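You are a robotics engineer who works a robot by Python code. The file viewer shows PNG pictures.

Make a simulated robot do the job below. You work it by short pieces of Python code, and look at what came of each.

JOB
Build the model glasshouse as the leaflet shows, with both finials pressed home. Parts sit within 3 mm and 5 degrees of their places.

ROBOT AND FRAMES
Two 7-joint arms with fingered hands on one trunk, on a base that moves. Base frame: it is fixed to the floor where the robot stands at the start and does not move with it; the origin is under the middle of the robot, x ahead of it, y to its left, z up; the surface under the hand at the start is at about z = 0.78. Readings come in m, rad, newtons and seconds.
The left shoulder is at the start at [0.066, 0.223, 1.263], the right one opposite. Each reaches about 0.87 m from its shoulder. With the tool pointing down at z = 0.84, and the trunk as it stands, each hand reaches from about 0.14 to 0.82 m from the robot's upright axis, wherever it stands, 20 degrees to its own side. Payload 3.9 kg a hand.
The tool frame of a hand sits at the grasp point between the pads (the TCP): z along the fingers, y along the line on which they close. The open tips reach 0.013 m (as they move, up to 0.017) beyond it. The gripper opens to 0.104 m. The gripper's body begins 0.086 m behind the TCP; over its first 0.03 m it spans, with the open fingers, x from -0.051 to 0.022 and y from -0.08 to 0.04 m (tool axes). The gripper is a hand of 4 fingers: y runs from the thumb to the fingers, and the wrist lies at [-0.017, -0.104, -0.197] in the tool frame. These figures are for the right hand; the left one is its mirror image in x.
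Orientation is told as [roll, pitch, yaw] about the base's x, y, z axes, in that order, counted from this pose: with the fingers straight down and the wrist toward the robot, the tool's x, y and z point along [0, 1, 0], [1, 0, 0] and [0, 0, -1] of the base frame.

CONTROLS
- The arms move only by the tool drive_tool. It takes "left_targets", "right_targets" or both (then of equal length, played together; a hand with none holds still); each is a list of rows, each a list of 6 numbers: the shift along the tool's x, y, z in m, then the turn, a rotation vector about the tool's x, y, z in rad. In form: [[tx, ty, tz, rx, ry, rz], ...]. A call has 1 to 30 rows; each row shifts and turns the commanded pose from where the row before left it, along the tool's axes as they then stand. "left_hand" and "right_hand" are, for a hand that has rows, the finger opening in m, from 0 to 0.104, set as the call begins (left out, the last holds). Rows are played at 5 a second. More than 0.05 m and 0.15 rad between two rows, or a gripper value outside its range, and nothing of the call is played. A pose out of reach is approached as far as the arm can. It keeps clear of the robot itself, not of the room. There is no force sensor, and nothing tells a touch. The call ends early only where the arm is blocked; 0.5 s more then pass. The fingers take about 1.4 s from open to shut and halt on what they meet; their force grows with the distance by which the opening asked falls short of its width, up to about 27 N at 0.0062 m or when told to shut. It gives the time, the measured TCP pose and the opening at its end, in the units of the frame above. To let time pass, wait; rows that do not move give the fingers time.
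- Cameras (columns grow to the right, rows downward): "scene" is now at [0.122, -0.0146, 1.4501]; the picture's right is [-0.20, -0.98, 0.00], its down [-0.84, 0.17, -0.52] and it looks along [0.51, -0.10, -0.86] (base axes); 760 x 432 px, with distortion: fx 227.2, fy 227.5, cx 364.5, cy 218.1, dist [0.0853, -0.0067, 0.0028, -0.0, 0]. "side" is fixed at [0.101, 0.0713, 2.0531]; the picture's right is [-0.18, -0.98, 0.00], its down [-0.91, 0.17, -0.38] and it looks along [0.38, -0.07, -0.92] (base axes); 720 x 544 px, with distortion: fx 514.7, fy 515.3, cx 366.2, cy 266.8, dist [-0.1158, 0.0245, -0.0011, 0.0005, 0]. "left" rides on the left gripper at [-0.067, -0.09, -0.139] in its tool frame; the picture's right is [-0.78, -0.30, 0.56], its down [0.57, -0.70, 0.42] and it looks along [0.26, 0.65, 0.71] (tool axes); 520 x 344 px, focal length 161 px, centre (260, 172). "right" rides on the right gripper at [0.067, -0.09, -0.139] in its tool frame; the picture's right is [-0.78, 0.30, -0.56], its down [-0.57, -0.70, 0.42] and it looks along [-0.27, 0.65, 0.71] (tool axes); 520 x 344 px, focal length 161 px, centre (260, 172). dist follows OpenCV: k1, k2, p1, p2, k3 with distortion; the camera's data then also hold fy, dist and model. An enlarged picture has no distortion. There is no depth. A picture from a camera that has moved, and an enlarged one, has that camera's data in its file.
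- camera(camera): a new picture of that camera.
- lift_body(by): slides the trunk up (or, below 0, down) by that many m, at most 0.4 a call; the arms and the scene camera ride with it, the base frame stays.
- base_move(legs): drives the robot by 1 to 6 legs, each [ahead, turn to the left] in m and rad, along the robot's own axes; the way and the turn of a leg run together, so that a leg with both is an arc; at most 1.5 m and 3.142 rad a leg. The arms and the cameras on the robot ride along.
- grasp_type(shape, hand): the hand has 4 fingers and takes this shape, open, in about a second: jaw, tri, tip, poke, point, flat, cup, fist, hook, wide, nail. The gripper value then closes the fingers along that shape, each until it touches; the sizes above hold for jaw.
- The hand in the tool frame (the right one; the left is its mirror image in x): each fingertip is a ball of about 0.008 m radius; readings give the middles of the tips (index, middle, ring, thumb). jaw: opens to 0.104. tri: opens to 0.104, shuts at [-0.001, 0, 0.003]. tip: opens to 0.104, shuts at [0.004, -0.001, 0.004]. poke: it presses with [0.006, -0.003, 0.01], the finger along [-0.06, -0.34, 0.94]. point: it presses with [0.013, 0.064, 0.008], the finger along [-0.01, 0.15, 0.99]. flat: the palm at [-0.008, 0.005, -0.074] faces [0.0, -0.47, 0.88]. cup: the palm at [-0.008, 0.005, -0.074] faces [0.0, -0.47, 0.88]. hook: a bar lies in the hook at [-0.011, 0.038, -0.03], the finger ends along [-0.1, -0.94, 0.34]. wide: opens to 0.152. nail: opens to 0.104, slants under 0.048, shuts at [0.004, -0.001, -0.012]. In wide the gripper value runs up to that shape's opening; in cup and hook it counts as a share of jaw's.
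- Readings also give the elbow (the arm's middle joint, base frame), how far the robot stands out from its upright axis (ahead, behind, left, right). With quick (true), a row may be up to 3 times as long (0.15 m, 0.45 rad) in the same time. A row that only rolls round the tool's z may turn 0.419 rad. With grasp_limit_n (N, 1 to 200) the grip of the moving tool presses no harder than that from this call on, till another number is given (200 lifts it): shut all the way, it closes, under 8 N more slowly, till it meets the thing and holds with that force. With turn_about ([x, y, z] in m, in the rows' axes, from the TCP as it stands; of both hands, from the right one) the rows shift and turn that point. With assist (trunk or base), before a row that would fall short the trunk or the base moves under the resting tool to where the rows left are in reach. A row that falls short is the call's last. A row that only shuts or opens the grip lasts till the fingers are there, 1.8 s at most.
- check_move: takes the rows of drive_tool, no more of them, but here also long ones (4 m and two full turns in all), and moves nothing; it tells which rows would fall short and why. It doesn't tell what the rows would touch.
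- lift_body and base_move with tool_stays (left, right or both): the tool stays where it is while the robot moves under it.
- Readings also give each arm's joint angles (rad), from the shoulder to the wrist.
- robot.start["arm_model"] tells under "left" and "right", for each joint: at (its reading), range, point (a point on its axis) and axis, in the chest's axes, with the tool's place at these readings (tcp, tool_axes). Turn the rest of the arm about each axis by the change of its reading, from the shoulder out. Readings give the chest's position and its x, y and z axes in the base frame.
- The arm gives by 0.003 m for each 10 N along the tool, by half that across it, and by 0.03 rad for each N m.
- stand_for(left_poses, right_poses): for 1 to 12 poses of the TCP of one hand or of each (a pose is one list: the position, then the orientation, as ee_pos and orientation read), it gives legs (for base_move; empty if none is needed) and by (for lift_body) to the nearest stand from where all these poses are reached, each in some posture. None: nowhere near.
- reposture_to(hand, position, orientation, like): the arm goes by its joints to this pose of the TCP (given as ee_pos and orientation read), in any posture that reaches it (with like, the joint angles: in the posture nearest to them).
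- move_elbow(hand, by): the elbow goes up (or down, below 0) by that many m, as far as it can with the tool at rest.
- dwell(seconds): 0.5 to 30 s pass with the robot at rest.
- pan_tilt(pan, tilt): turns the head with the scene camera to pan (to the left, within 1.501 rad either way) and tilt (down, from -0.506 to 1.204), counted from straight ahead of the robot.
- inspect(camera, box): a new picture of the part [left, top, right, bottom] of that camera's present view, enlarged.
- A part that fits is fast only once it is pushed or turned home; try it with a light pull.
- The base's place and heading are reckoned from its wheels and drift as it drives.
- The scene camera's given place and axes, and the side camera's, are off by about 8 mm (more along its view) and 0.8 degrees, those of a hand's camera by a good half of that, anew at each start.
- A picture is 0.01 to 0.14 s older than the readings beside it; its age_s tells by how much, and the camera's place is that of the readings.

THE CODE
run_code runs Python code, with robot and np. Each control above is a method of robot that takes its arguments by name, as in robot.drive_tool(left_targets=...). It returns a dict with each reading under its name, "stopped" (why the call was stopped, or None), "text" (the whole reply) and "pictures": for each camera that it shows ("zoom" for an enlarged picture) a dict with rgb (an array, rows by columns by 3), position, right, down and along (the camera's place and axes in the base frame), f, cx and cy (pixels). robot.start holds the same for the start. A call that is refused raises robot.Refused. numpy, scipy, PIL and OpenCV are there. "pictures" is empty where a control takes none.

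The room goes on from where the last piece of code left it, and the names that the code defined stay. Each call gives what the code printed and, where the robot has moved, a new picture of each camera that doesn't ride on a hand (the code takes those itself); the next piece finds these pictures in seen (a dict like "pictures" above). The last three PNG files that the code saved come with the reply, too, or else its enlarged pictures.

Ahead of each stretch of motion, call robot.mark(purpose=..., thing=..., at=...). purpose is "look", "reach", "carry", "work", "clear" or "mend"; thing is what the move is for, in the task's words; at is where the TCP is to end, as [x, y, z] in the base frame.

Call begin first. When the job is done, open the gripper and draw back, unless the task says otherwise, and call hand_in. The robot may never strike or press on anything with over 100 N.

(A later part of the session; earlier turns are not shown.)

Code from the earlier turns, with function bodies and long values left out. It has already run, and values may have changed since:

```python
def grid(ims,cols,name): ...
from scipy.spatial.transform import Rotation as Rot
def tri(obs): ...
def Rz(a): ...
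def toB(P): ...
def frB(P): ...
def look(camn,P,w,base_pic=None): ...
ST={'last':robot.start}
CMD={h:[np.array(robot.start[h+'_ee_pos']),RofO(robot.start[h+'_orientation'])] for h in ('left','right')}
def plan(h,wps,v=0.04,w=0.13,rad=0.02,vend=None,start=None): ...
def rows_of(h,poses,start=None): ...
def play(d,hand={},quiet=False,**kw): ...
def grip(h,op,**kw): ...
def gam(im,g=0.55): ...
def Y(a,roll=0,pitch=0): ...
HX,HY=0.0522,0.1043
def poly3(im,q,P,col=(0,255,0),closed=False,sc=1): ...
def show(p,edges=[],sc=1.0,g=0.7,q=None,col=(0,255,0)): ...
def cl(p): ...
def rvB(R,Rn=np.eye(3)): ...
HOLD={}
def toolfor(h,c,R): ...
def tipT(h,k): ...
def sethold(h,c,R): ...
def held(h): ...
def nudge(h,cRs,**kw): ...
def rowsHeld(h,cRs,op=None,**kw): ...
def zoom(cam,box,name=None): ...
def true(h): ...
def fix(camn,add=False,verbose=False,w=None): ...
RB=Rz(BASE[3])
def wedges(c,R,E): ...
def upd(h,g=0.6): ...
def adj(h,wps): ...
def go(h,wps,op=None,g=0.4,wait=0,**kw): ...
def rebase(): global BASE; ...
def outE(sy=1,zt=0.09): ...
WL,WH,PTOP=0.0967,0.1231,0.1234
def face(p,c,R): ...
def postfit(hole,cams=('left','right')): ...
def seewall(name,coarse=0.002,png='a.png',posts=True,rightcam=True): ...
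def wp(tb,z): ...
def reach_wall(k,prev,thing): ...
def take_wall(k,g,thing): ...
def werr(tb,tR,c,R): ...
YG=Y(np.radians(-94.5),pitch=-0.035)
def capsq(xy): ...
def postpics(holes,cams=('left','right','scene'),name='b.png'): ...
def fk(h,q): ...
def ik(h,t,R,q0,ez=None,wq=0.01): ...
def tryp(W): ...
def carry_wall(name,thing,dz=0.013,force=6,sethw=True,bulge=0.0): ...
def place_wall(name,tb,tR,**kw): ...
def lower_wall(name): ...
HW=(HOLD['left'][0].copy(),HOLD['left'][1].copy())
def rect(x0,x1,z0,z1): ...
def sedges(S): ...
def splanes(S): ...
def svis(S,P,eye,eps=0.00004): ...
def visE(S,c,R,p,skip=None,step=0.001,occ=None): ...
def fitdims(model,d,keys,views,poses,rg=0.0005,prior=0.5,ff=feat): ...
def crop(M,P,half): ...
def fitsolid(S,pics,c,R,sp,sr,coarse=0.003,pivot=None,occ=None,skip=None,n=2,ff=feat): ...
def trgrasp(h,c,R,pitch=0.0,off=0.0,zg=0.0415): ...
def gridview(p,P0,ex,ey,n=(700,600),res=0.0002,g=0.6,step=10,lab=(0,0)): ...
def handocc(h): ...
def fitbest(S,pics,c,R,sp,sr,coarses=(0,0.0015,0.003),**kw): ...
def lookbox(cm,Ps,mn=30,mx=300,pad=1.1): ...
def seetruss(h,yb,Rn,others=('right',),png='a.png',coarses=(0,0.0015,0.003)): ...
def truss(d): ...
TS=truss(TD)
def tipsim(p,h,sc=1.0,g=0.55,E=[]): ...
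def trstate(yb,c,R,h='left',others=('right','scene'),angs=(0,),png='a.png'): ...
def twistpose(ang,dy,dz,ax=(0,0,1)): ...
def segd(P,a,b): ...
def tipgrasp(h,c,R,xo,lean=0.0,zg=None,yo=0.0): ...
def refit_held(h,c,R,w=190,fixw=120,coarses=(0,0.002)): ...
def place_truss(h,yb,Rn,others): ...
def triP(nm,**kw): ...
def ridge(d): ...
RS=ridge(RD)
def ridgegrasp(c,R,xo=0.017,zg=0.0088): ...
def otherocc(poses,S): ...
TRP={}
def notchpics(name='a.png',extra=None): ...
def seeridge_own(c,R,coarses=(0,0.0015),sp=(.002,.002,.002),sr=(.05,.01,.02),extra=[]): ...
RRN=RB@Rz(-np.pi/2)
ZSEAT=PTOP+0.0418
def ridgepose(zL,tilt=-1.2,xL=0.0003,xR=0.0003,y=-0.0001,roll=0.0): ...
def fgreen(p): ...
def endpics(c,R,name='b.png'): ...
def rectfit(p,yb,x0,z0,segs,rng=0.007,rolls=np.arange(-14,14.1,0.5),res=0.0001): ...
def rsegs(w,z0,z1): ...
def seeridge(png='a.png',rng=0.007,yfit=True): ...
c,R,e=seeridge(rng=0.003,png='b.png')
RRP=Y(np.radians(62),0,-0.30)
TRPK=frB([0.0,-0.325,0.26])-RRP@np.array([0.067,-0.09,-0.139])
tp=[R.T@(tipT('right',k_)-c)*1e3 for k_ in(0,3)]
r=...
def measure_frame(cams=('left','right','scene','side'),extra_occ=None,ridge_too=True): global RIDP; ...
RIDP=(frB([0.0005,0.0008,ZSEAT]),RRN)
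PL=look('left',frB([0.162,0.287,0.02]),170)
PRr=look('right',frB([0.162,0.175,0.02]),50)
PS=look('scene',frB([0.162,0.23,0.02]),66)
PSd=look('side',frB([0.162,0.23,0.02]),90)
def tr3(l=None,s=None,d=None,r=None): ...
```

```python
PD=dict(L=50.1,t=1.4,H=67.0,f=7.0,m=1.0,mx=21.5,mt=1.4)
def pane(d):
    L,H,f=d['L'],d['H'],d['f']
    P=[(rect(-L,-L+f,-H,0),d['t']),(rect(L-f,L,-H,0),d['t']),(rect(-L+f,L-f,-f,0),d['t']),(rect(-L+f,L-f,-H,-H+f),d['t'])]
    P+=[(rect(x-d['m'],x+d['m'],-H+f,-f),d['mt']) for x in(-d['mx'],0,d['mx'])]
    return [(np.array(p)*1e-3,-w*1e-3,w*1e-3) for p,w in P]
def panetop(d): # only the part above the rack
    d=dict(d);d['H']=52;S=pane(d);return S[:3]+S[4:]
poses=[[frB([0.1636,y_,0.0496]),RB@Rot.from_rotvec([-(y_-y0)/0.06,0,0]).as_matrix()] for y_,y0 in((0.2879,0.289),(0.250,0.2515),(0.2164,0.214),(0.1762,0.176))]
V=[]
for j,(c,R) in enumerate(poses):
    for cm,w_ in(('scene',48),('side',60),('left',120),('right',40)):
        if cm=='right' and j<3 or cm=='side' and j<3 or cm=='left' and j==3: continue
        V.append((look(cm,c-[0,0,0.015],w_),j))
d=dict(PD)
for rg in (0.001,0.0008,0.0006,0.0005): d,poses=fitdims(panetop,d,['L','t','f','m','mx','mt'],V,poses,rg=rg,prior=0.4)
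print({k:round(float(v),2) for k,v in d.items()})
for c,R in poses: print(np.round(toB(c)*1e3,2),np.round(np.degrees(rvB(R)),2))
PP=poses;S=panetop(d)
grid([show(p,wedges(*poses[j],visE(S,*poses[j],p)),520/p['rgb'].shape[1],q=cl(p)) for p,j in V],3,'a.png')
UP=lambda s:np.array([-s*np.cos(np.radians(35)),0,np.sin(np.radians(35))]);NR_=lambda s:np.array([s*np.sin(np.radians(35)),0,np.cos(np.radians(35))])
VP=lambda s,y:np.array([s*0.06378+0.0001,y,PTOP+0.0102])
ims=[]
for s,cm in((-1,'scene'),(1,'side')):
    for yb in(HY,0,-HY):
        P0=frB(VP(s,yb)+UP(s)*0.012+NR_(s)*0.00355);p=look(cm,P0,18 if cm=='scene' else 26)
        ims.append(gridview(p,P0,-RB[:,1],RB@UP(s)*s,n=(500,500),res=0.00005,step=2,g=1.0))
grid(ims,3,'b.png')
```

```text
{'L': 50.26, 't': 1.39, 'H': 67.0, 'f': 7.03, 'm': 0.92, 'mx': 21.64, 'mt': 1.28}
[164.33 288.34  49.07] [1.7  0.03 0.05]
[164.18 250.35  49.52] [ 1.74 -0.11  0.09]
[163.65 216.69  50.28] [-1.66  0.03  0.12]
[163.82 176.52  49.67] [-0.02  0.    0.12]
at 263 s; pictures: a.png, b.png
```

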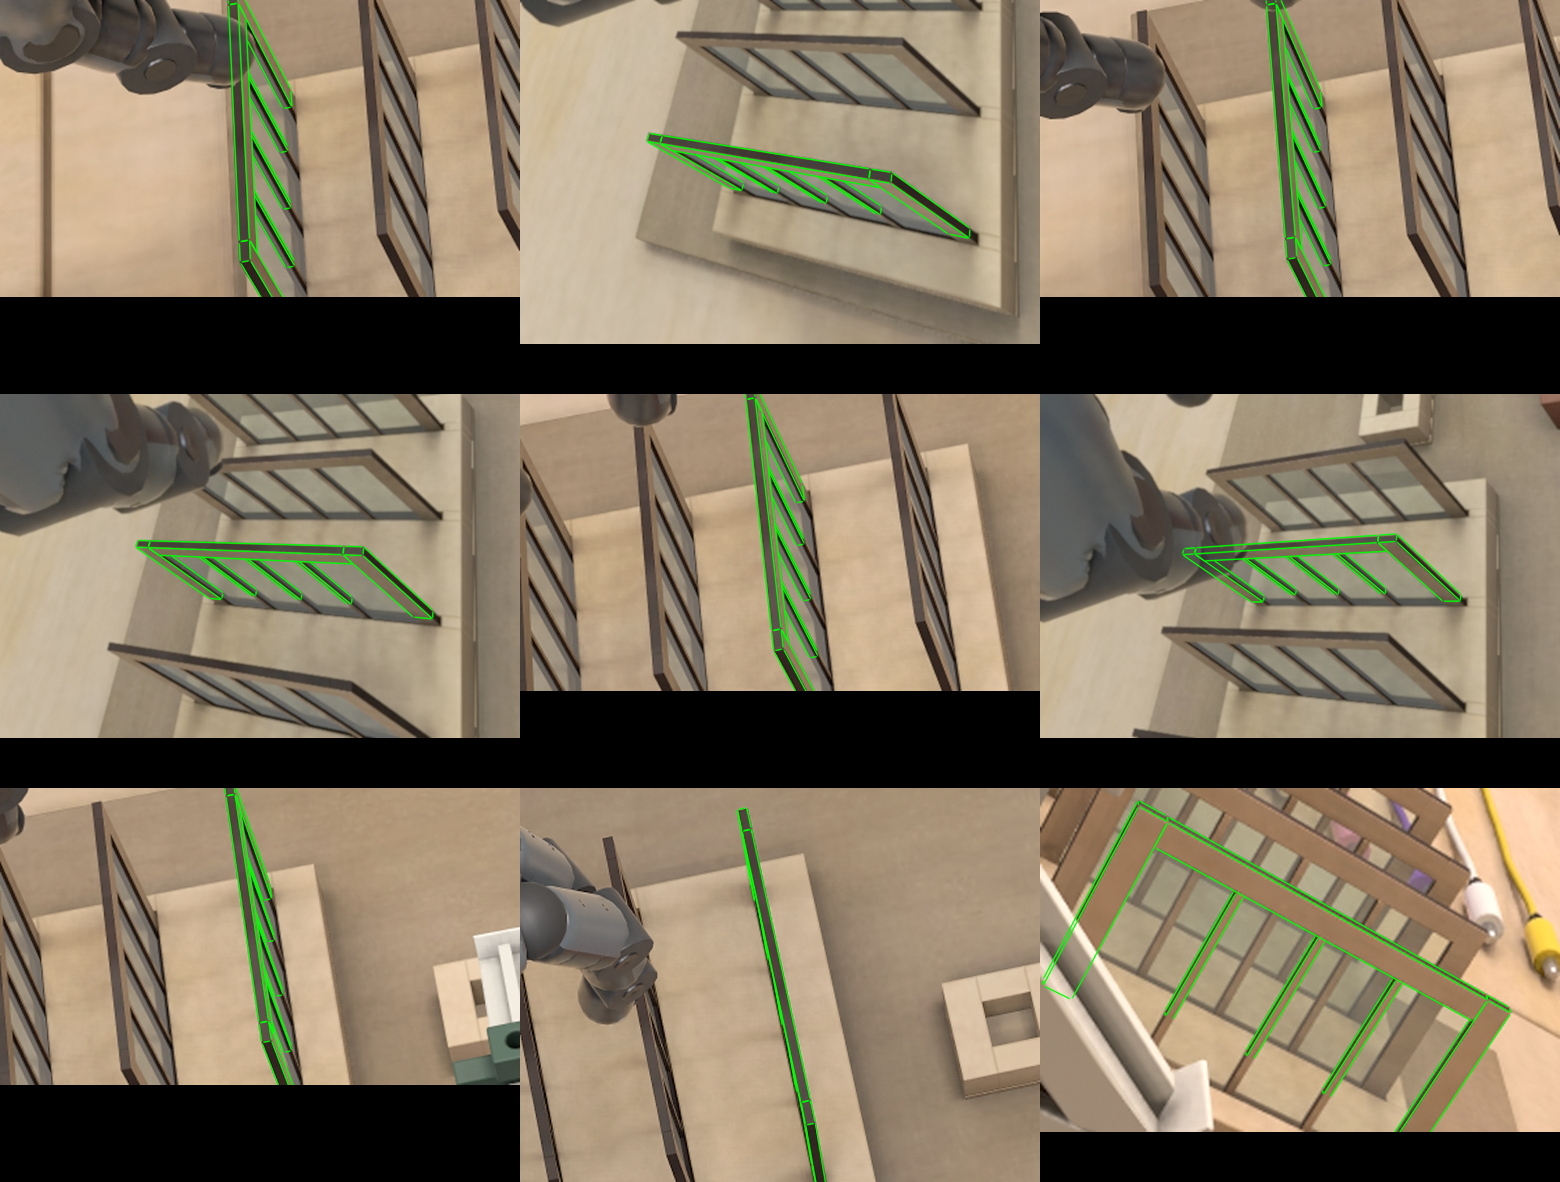

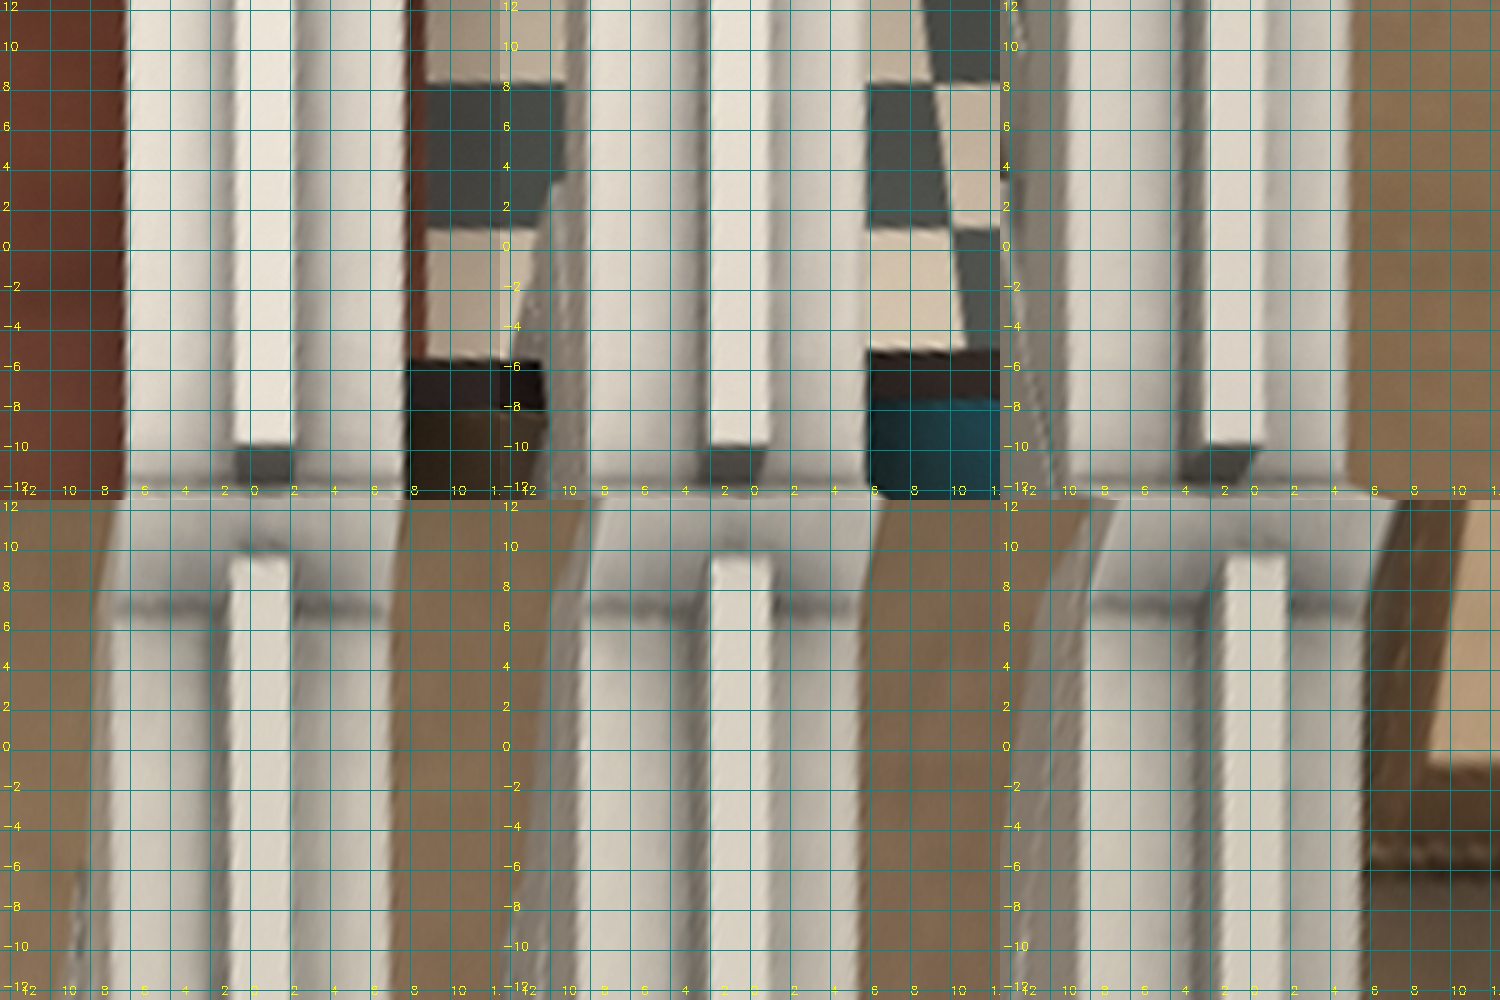

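```python
PD={k:float(v) for k,v in d.items()};PD['H']=67.2;PS_=pane(PD);PT_=panetop(PD)
print(np.degrees(Rot.from_matrix(YG@Y(-np.pi/2).T).as_rotvec()))
def panegrasp(c,R): return frB(toB(c)+[-0.0035,-0.0018,-0.0045+0.0037])
def reach_pane(k,pre=[]):
    c,R=PP[k];g=panegrasp(c,R)
    robot.mark(purpose='reach',thing='roof pane',at=g.tolist())
    upd('left',0.5)
    r=go('left',pre+[(g+[0,0,0.065],YG),(g+[0,0,0.025],YG)],op=0.011,v=0.04,w=0.13,rad=0.018)
    return see_rack(k)
def see_rack(k):
    fix('left',w=70);fix('scene');c,R=PP[k]
    a=look('left',c-[0,0,0.02],150);s_=look('scene',c-[0,0,0.01],56);oc=handocc('left')
    c,R,sd,inl=fitsolid(PT_,[a],c,R,(.0015,.0015,.001),(.01,.003,.005),coarse=0.002,occ=oc);print('pane',toB(c)*1e3,'was',toB(PP[k][0])*1e3,inl)
    print('tips',np.round([R.T@(tipT('left',j)-c)*1e3 for j in range(4)],1).tolist())
    grid([show(a,wedges(c,R,visE(PT_,c,R,a,occ=oc)),1.45,q=cl(a)),show(s_,wedges(c,R,visE(PT_,c,R,s_,occ=oc)),q=cl(s_))],2,'a.png');return c,R
robot.mark(purpose='reach',thing='roof pane',at=panegrasp(*PP[0]).tolist())
r=robot.grasp_type(shape='jaw',hand='left');ST['last']=r;print(r['stopped'],r['left_fingertips'])
fix('left',w=110)
g=panegrasp(*PP[0]);upd('left',0.5)
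r=go('left',[(g+[0,0,0.075],YG),(g+[0,0,0.025],YG)],op=0.011,v=0.018,w=0.07,rad=0.015)
cP,RP=see_rack(0)
```

```text
[-2.0059 -0.0043 -4.4995]
None [[-0.0116, 0.0542, 0.0033], [0.011, 0.0539, 0.005], [0.0345, 0.0542, 0.0018], [-0.0004, -0.0591, 0.0009]]
left t 267.7 pos [0.5855 0.1867 0.8838] ori [-0.005 -0.032 -1.61 ] err mm [ 1.2  0.6 -2.1] w 0.0135 stop None
pane [164.0819 288.7682  50.5659] was [164.3271 288.3386  49.0727] [(536, 763)]
tips [[-12.3, -13.7, 20.0], [7.2, -15.0, 19.4], [26.8, -17.7, 23.2], [-3.2, 13.6, 19.8]]
at 268 s; pictures: scene, side, a.png
```

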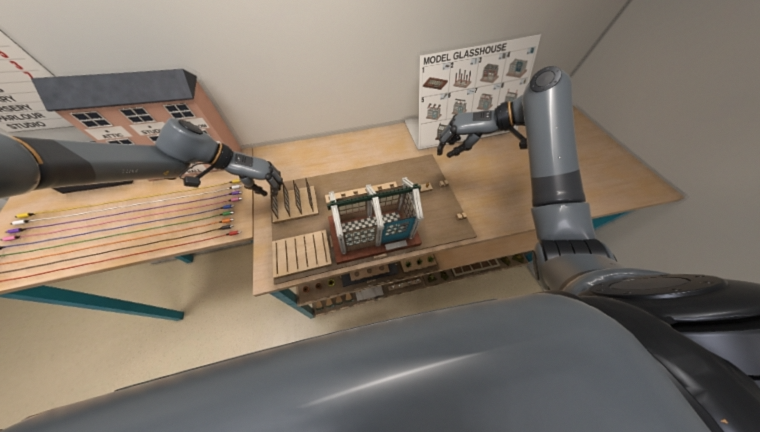

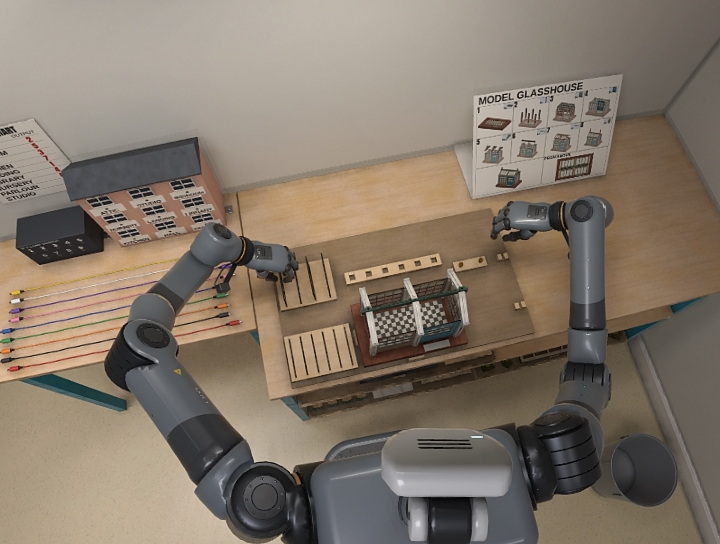

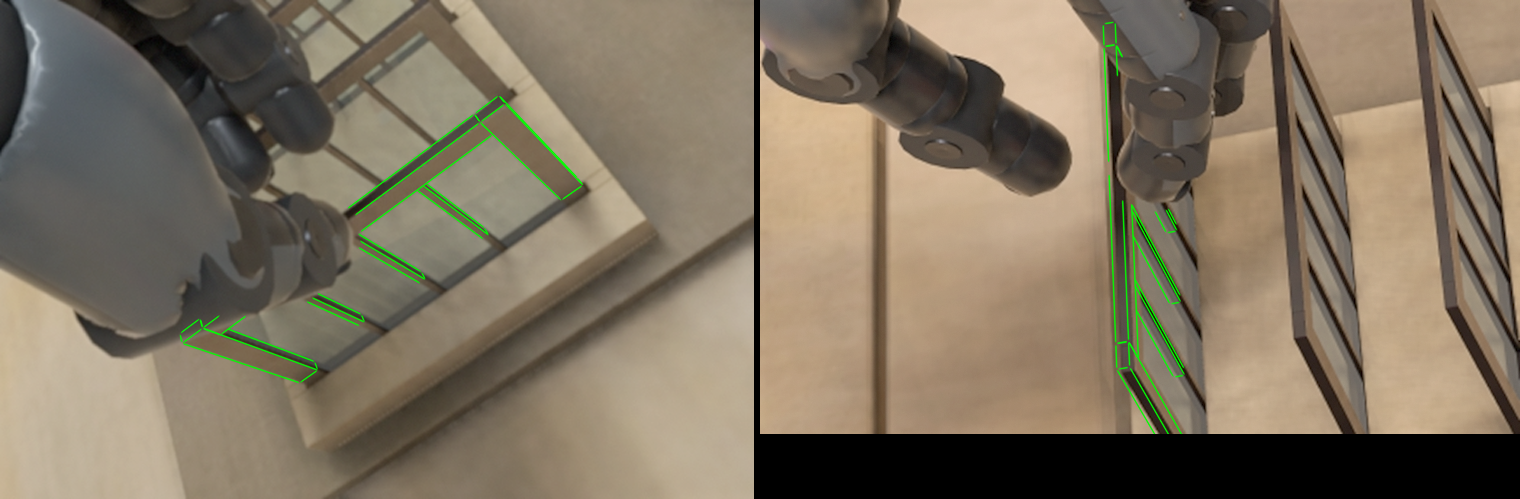

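```python
def take_pane(c,R):
    c=c.copy();c[2]=frB([0,0,0.0500])[2];g=panegrasp(c,R)
    upd('left',0.7);r=go('left',[(g,YG)],v=0.012,quiet=True,g=0)
    r=grip('left',0.0,grasp_limit_n=6);print(r['left_fingertips'])
    fix('left',w=70);a=look('left',c-[0,0,0.02],170);oc=handocc('left')
    c,R,sd,inl=fitbest(PT_,[a],c,R,(.001,.002,.0007),(.03,.005,.01),coarses=(0,0.002),occ=oc);sethold('left',c,R)
    print('in rack',toB(c)*1e3,np.degrees(rvB(R)),inl,'hold',HOLD['left'][0]*1e3,'tips',np.round([R.T@(tipT('left',j)-c)*1e3 for j in range(4)],1).tolist())
    return r
def ribs(s,bay):
    """inner rib faces (y_B) at the eave: left, right"""
    yl,yr=(HY,0) if bay=='L' else (0,-HY)
    f=lambda yb:toB(TRP[yb][0]+TRP[yb][1]@[s*0.06,0,0.013])[1]
    return f(yl)-0.0015,f(yr)+0.0015
def panepose(s,y,alpha=76,lift=0.0,roll=0.0,du=0.0):
    """lift: height of the lower bottom corner over its seat; roll>0: left corner low"""
    be=np.radians(alpha-35);t=2*PD['t']*1e-3
    Bm=VP(s,y)+UP(s)*(t*np.sin(be)/2+du)+NR_(s)*t*np.cos(be)/2+[0,0,lift]
    R=Rot.from_rotvec([0,-s*np.radians(90-alpha),0]).as_matrix()@Rz(np.pi/2)@Rot.from_rotvec([0,np.radians(roll),0]).as_matrix()
    R0=Rot.from_rotvec([0,-s*np.radians(90-alpha),0]).as_matrix()
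    Bm=Bm+R0[:,2]*abs(np.sin(np.radians(roll)))*PD['L']*1e-3
    return frB(Bm+R[:,2]*PD['H']*1e-3),RB@R
def carry_pane(s,bay,roll=0.0,dy=0.0,lift=0.017):
    yl,yr=ribs(s,bay);t0,R0t=true('left');upd('left',0.5)
    HOLD['left']=(HOLD['left'][0],HP.get('R',HW[1]))
    t1,R1t=toolfor('left',*panepose(s,(yl+yr)/2+dy,lift=lift,roll=roll))
    zt=frB([0,0,0.283 if s<0 else 0.255])[2];Rm=R0t@Rot.from_rotvec(Rot.from_matrix(R0t.T@R1t).as_rotvec()*0.15).as_matrix()
    W=[(t0+[0,0,0.085],R0t),(np.r_[t0[:2]*0.85+t1[:2]*0.15,zt],Rm),(np.r_[t1[:2]+[s*0.006,0],zt],R1t),(t1,R1t)]
    ps=[(CMD['left'][0]+[0,0,0.005],CMD['left'][1])];ps+=plan('left',adj('left',W),v=0.04,w=0.12,rad=0.016,start=ps[0])
    HL=HOLD['left'];C=np.array([np.round(np.r_[toB(p_+Q@HL[0]+Q@HL[1]@[-0.05,0,-0.067]),toB(p_+Q@HL[0]+Q@HL[1]@[0.05,0,-0.067])]*1e3) for p_,Q in ps])
    rr=robot.check_move(left_targets=rows_of('left',ps[:30]));print(len(ps),rr['text'][:40])
    return ps,C,'every row' in rr['text'],toolfor('left',*panepose(s,(yl+yr)/2))[0]
HP={}
r=take_pane(cP,RP)
ps,C,ok,tend=carry_pane(1,'L',roll=3.0,dy=-0.0015);print(C)
```

```text
left t 270.1 pos [0.5848 0.1876 0.862 ] ori [ 0.005 -0.035 -1.61 ] err mm [ 0.7  1.4 -0.1] w 0.0015 stop None
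[[-0.0068, 0.0072, 0.0041], [0.0113, 0.0052, 0.0035], [0.0298, 0.0026, 0.0006], [0.0005, -0.0102, 0.0029]]
in rack [164.356  288.9169  50.4552] [2.5511 0.4114 0.1326] [(389, 617)] hold [ 3.9116 -1.6332 -0.5764] tips [[-11.4, -8.3, -4.1], [6.8, -7.7, -3.4], [25.5, -6.4, -0.5], [-2.7, 8.5, -4.2]]
20 every row is in reach
left fingertips at
[[114. 281. -12. 213. 290. -11.]
 [114. 281.   3. 213. 290.   5.]
 [114. 282.  34. 213. 291.  36.]
 [113. 279.  72. 212. 289.  74.]
 [109. 265. 109. 208. 282. 111.]
 [105. 251. 146. 202. 274. 148.]
 [101. 236. 181. 196. 266. 184.]
 [ 96. 214. 188. 188. 254. 191.]
 [ 91. 190. 188. 178. 240. 191.]
 [ 87. 167. 188. 167. 226. 191.]
 [ 83. 144. 188. 156. 212. 191.]
 [ 80. 121. 189. 145. 197. 191.]
 [ 77.  99. 189. 133. 183. 191.]
 [ 75.  78. 190. 120. 167. 191.]
 [ 72.  58. 190. 108. 151. 190.]
 [ 70.  38. 191.  95. 135. 190.]
 [ 68.  19. 192.  82. 118. 189.]
 [ 66.   2. 190.  69. 102. 186.]
 [ 63.  -0. 170.  64.  99. 166.]
 [ 60.  -0. 158.  61.  99. 153.]]
at 270 s; pictures: scene, side, 3498_zoom.png, 3500_zoom.png, 3502_zoom.png
```

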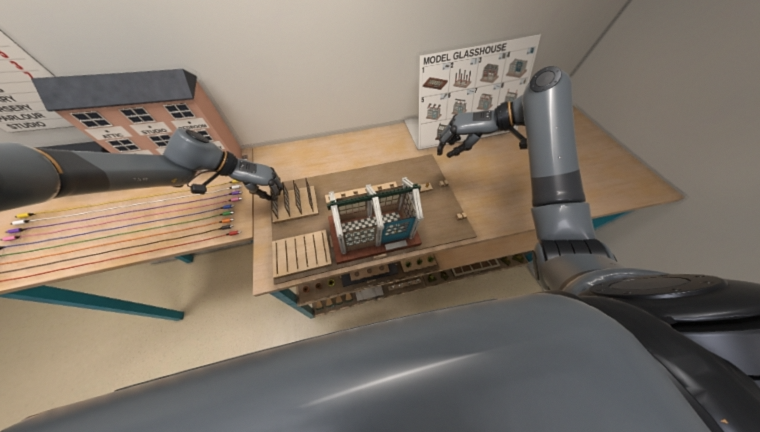

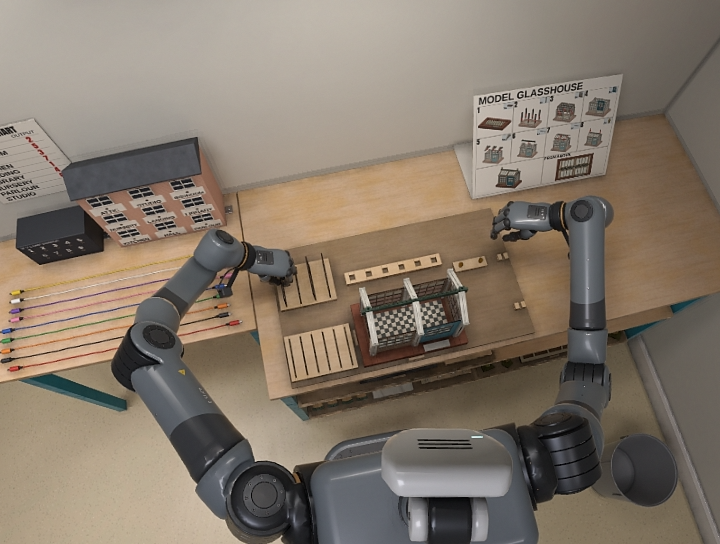

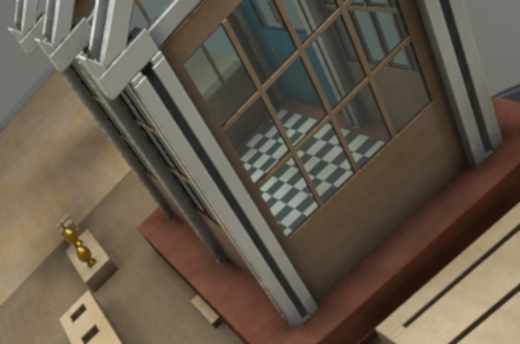

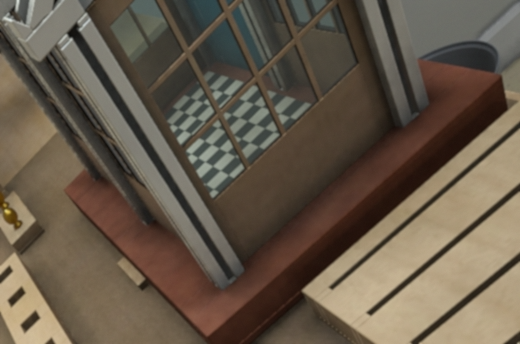

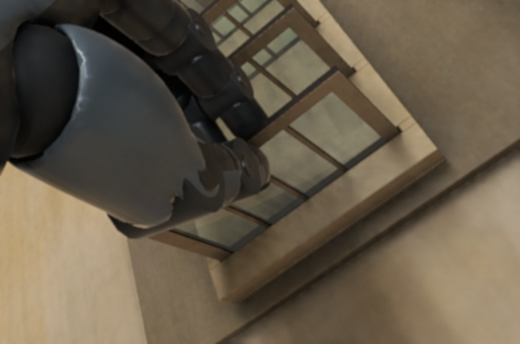

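```python
PLACED=[]
def sceneocc(h='left'):
    oh=handocc(h);o1=otherocc(list(TRP.values()),TS);o2=otherocc([RIDP],RS)
    return lambda W,q: oh(W,q)&o1(W,q)&o2(W,q)
def paneerr(s,bay,c,R):
    yl,yr=ribs(s,bay);H=PD['H']*1e-3;L=PD['L']*1e-3;d_=RB.T@R[:,2];al=np.degrees(np.arctan2(d_[2],-s*d_[0]));out=[]
    c0,R0=panepose(s,0,alpha=al);B0=toB(c0-R0[:,2]*H)
    for e_,yy in((1,yl),(-1,yr)):
        P=toB(c+R@[e_*L,0,-H]);out.append([s*(P[0]-B0[0]),e_*(yy-P[1]),P[2]-B0[2]])
    return np.array(out),al
def seepane(s,bay,coarses=(0,0.002),png='a.png',start=None,sr=(.04,.03,.04),fixes=True):
    if fixes: fix('left');fix('right',w=110);fix('scene');fix('side')
    c,R=start or held('left');oc=sceneocc();H=PD['H']*1e-3
    P_=[look('left',c+R@[0,0,-H/2],150),look('left',c+R@[0.04,0,-H+0.008],52),look('left',c+R@[-0.04,0,-H+0.008],64)]
    P_+=[lookbox('right',[c+R@[x_,0,z_] for x_ in(-.055,.055) for z_ in(0.005,-H-0.02)])]
    c,R,sd,inl=fitbest(PS_,P_,c,R,(.001,.001,.001),sr,coarses=coarses,occ=oc,pivot=(0,0,-0.004));sethold('left',c,R)
    e,al=paneerr(s,bay,c,R)
    print('t',ST['last']['clock'],'corners L,R [out, gap to rib, up]',np.round(e*1e3,2).tolist(),'alpha',round(al,1),inl)
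    print('   tips',np.round([R.T@(tipT('left',j)-c)*1e3 for j in (0,1,3)],1).tolist(),'true-cmd',np.round((true('left')[0]-CMD['left'][0])*1e3,2))
    ims=[]
    for p in P_:
        im=show(p,wedges(c,R,visE(PS_,c,R,p,occ=oc)),760/p['rgb'].shape[1],q=cl(p))
        for yb in((HY,0) if bay=='L' else (0,-HY)):
            for E_ in wedges(*TRP[yb],visE(TS,*TRP[yb],p,occ=handocc('left'),skip=lambda P:(s*P[:,0]<0.04))): poly3(im,cl(p),E_,(255,0,255),sc=760/p['rgb'].shape[1])
        ims.append(im)
    grid(ims,2,png);ST['pics']=P_;return c,R,e
robot.mark(purpose='carry',thing='roof pane',at=tend.tolist())
play({'left':ps})
c,R,e=seepane(1,'L',coarses=(0,0.003,0.006))
```

```text
left t 274.5 pos [ 0.4822 -0.0552  1.0325] ori [-0.03  -0.263 -0.132] err mm [0.8 0.3 0.3] w 0.0011 stop None
side 16 fix mm/mrad [-0.  -0.  -0.  -0.3 -0.  -0.2] rms 0.21
t 274.5 corners L,R [out, gap to rib, up] [[-2.73, 4.61, 12.93], [-8.33, -4.22, 21.06]] alpha 81.5 [(560, 1127), (342, 1127), (485, 1127), (219, 929)]
   tips [[-11.7, -6.8, -2.9], [6.5, -7.2, -1.9], [-3.3, 9.8, -2.6]] true-cmd [ 2.18  1.18 -1.03]
at 275 s; pictures: scene, side, a.png
```

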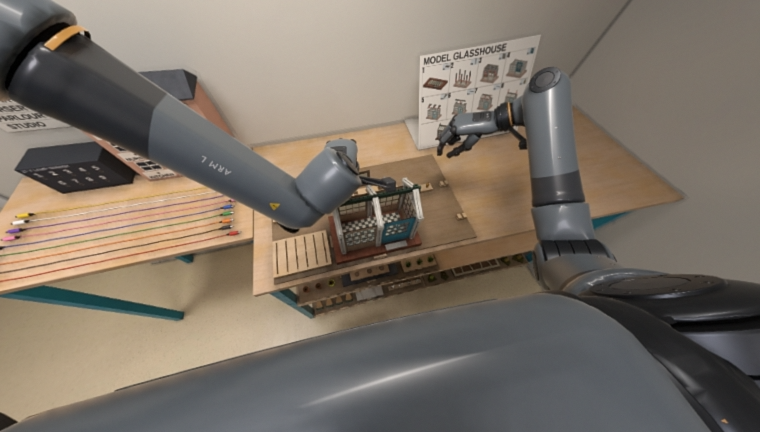

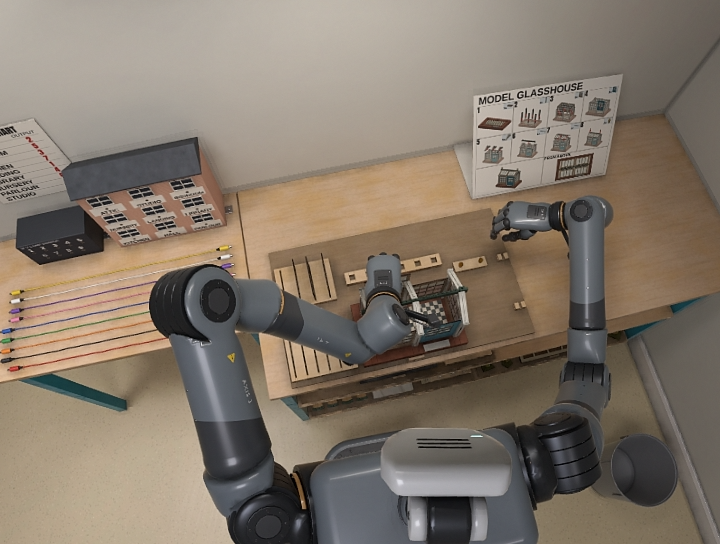

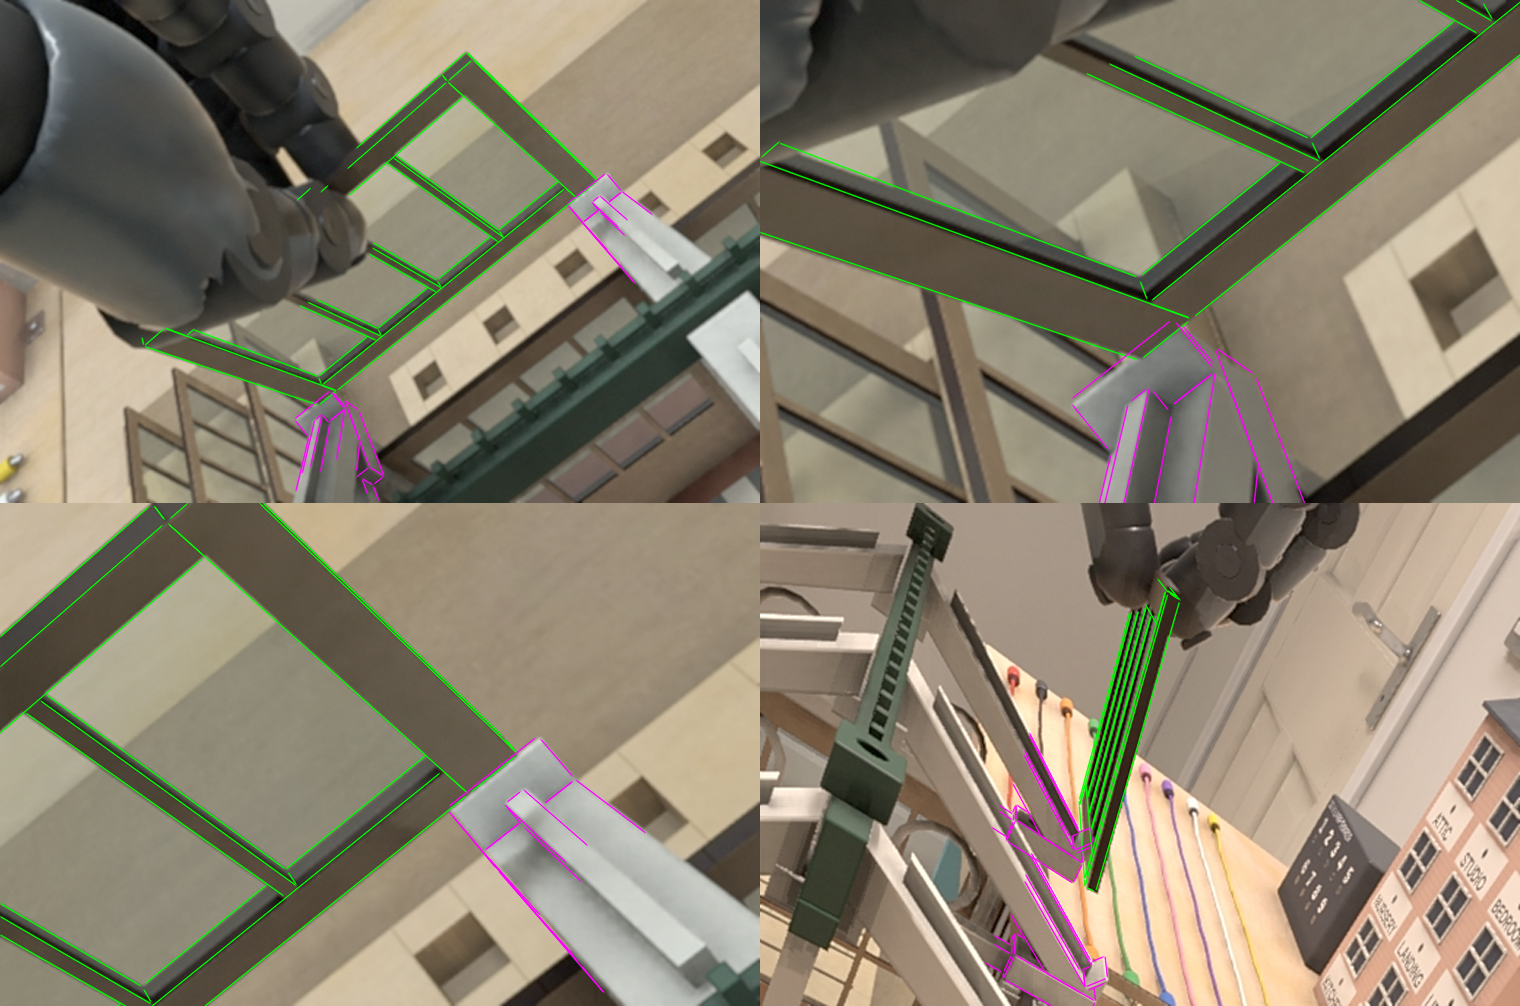

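```python
d=dict(PD);poses=[[c,R]]
for rg in (0.0006,0.0005): d,poses=fitdims(pane,d,['L','t','H','f'],[(p,0) for p in ST['pics']],poses,rg=rg,prior=0.3)
print({k:round(float(v),2) for k,v in d.items()},toB(poses[0][0])*1e3,toB(c)*1e3)
HP['R']=HOLD['left'][1].copy()
yl,yr=ribs(1,'L');yc=(yl+yr)/2;print(yl,yr)
r=nudge('left',[panepose(1,yc-0.0018,78,0.011,3.0,0.001),panepose(1,yc-0.0018,77,0.0065,3.0,0.001)],v=0.004,w=0.04,rad=0.001,quiet=True)
c,R,e=seepane(1,'L')
```

```text
{'L': 50.29, 't': 1.36, 'H': 68.31, 'f': 6.86, 'm': 0.92, 'mx': 21.64, 'mt': 1.28} [ 47.5931  53.739  218.798 ] [ 48.1829  53.7387 218.1584]
0.1024338954127187 0.00200743045821721
side 20 fix mm/mrad [-0.  -0.   0.  -0.3 -0.  -0.3] rms 0.23
t 276.1 corners L,R [out, gap to rib, up] [[-1.94, 0.91, 8.06], [-2.33, -0.88, 12.97]] alpha 77.0 [(557, 1130), (375, 1130), (402, 1130), (343, 918)]
   tips [[-11.7, -7.0, -2.9], [6.5, -7.4, -1.9], [-3.3, 9.6, -2.6]] true-cmd [ 1.63  1.81 -0.13]
at 276 s; pictures: scene, side, a.png
```

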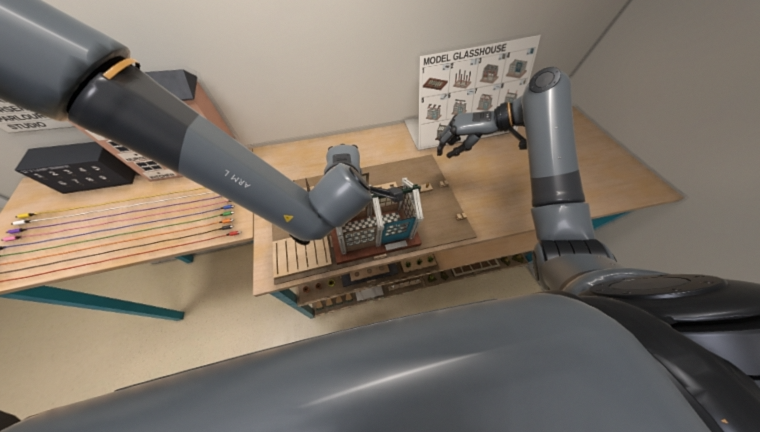

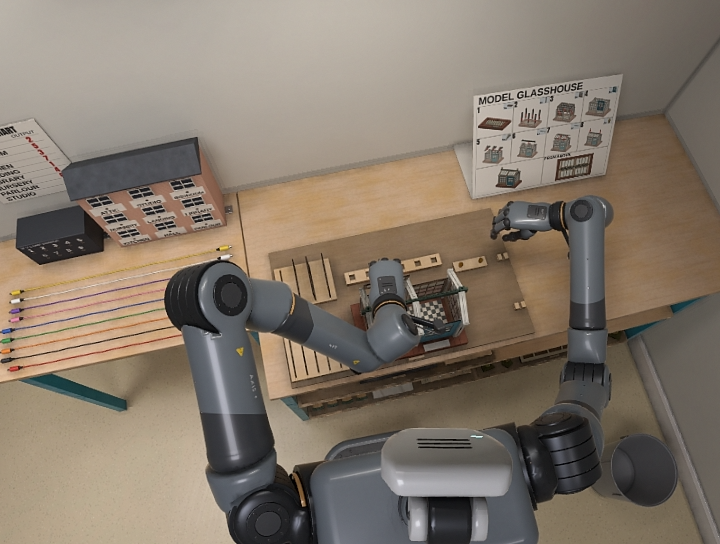

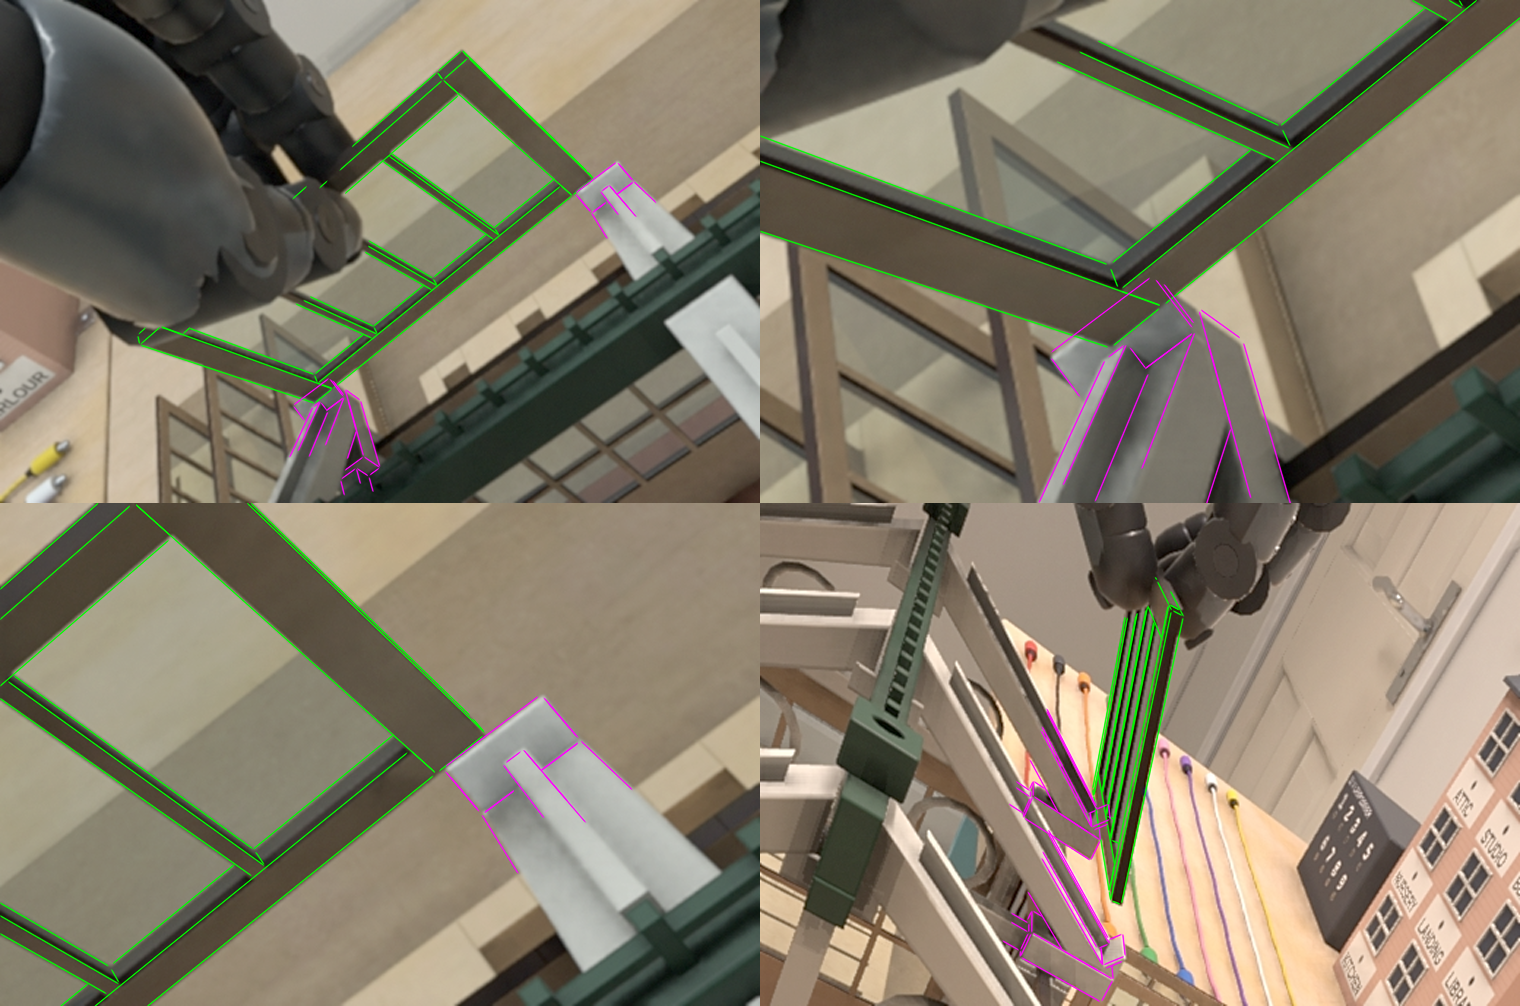

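```python
c,R=held('left');dH=(68.3-PD['H'])*1e-3;PD.update(H=68.3,f=6.9,t=1.37,L=50.27);PS_=pane(PD);PT_=panetop(PD)
Rn_=R@Rot.from_rotvec([0,0,0]).as_matrix();sethold('left',c+poses[0][0]*0+R[:,2]*dH*0.7-RB[:,0]*0.0004,R)
c,R,e=seepane(1,'L',coarses=(0,0.001))
r=rowsHeld('left',[panepose(1,yc-0.0016,77,0.0055,3.0,0.0006),panepose(1,yc-0.0015,77,0.003,3.0,0.0005),panepose(1,yc-0.001,77,0.0015,3.0,0.0004),panepose(1,yc+0.0001,77,0.0010,2.9,0.0004),panepose(1,yc+0.0008,77,0.0008,2.8,0.0004)],quiet=True)
c,R,e=seepane(1,'L',coarses=(0,0.001))
```

```text
side 20 fix mm/mrad [-0.  -0.   0.  -0.3 -0.  -0.2] rms 0.22
t 276.1 corners L,R [out, gap to rib, up] [[-1.55, 0.82, 7.88], [-1.98, -0.82, 12.45]] alpha 76.5 [(709, 1139), (373, 1139), (513, 1139), (481, 915)]
   tips [[-11.5, -7.3, -3.6], [6.7, -7.7, -2.7], [-3.2, 9.3, -3.2]] true-cmd [ 1.63  1.81 -0.13]
side 22 fix mm/mrad [ 0.  -0.   0.  -0.2  0.   0.1] rms 0.27
t 277.3 corners L,R [out, gap to rib, up] [[0.72, 0.49, 1.14], [-0.64, -0.45, 6.52]] alpha 76.7 [(652, 1137), (374, 1137), (520, 1137), (486, 913)]
   tips [[-11.5, -7.3, -3.7], [6.6, -7.6, -2.7], [-3.2, 9.4, -3.3]] true-cmd [2.19 0.98 0.12]
at 277 s; pictures: scene, side, a.png
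```

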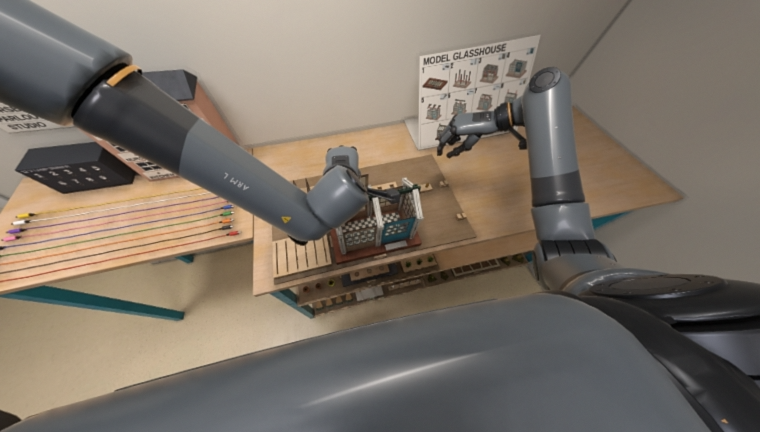

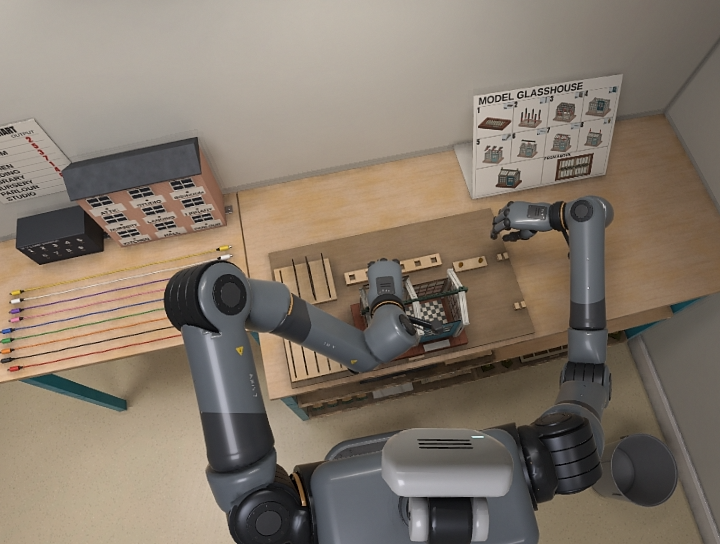

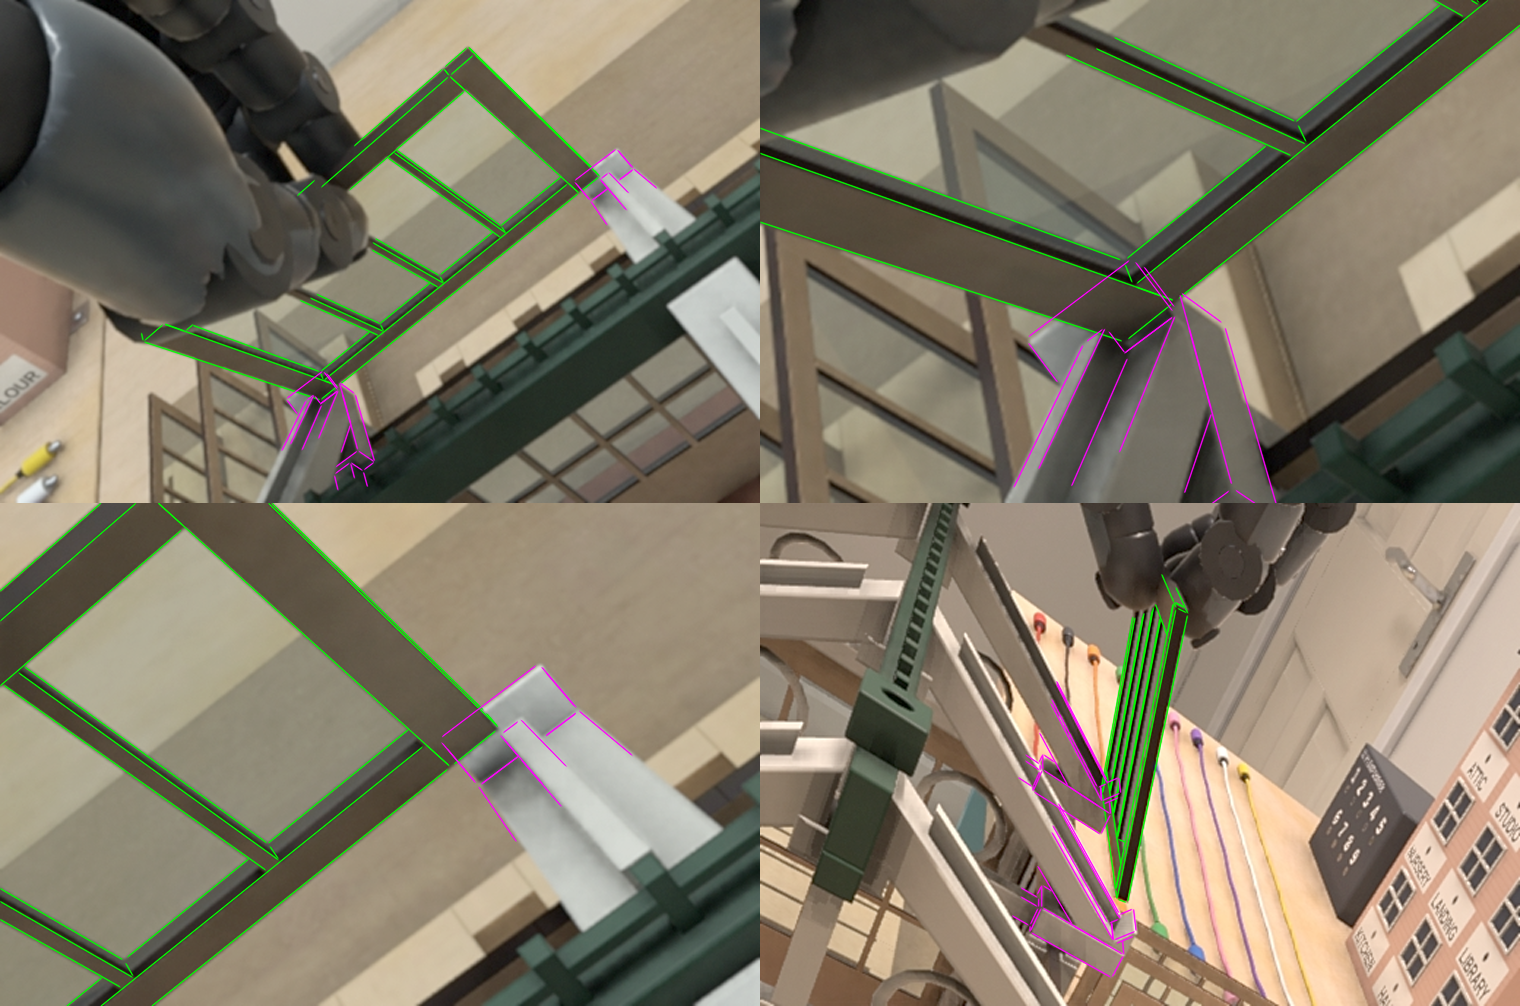

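```python
r=rowsHeld('left',[panepose(1,yc+0.0008,77,0.0010,2.9,0.0002),panepose(1,yc+0.0009,77,0.0008,2.6,0.0002)],quiet=True)
c,R,e=seepane(1,'L',coarses=(0,0.001),png='b.png')
if e[1,1]>0.00025:
    y_=toB(c-R[:,2]*PD['H']*1e-3)[1]
    r=rowsHeld('left',[panepose(1,y_,77,0.0007,1.8,0.0002),panepose(1,y_,77,0.0005,0.9,0.0001),panepose(1,y_,77,0.0003,0.0,0.0)],quiet=True)
    c,R,e=seepane(1,'L',coarses=(0,0.001))
```

```text
side 21 fix mm/mrad [-0.  -0.   0.  -0.2 -0.  -0.1] rms 0.31
t 278.0 corners L,R [out, gap to rib, up] [[-0.51, -1.19, -0.05], [-1.89, 1.17, 4.09]] alpha 77.0 [(641, 1124), (350, 1124), (490, 1124), (519, 890)]
   tips [[-11.5, -7.4, -3.7], [6.7, -7.7, -2.8], [-3.2, 9.3, -3.2]] true-cmd [ 1.73  1.1  -1.02]
side 14 fix mm/mrad [-0.   0.   0.  -0.3 -0.  -0.3] rms 0.22
t 278.9 corners L,R [out, gap to rib, up] [[0.28, -1.44, 0.99], [0.1, 1.33, 1.16]] alpha 77.4 [(646, 1134), (354, 1134), (513, 1134), (451, 883)]
   tips [[-11.5, -7.4, -3.7], [6.7, -7.7, -2.8], [-3.2, 9.3, -3.3]] true-cmd [ 2.38  1.46 -0.14]
at 279 s; pictures: scene, side, b.png, a.png
```

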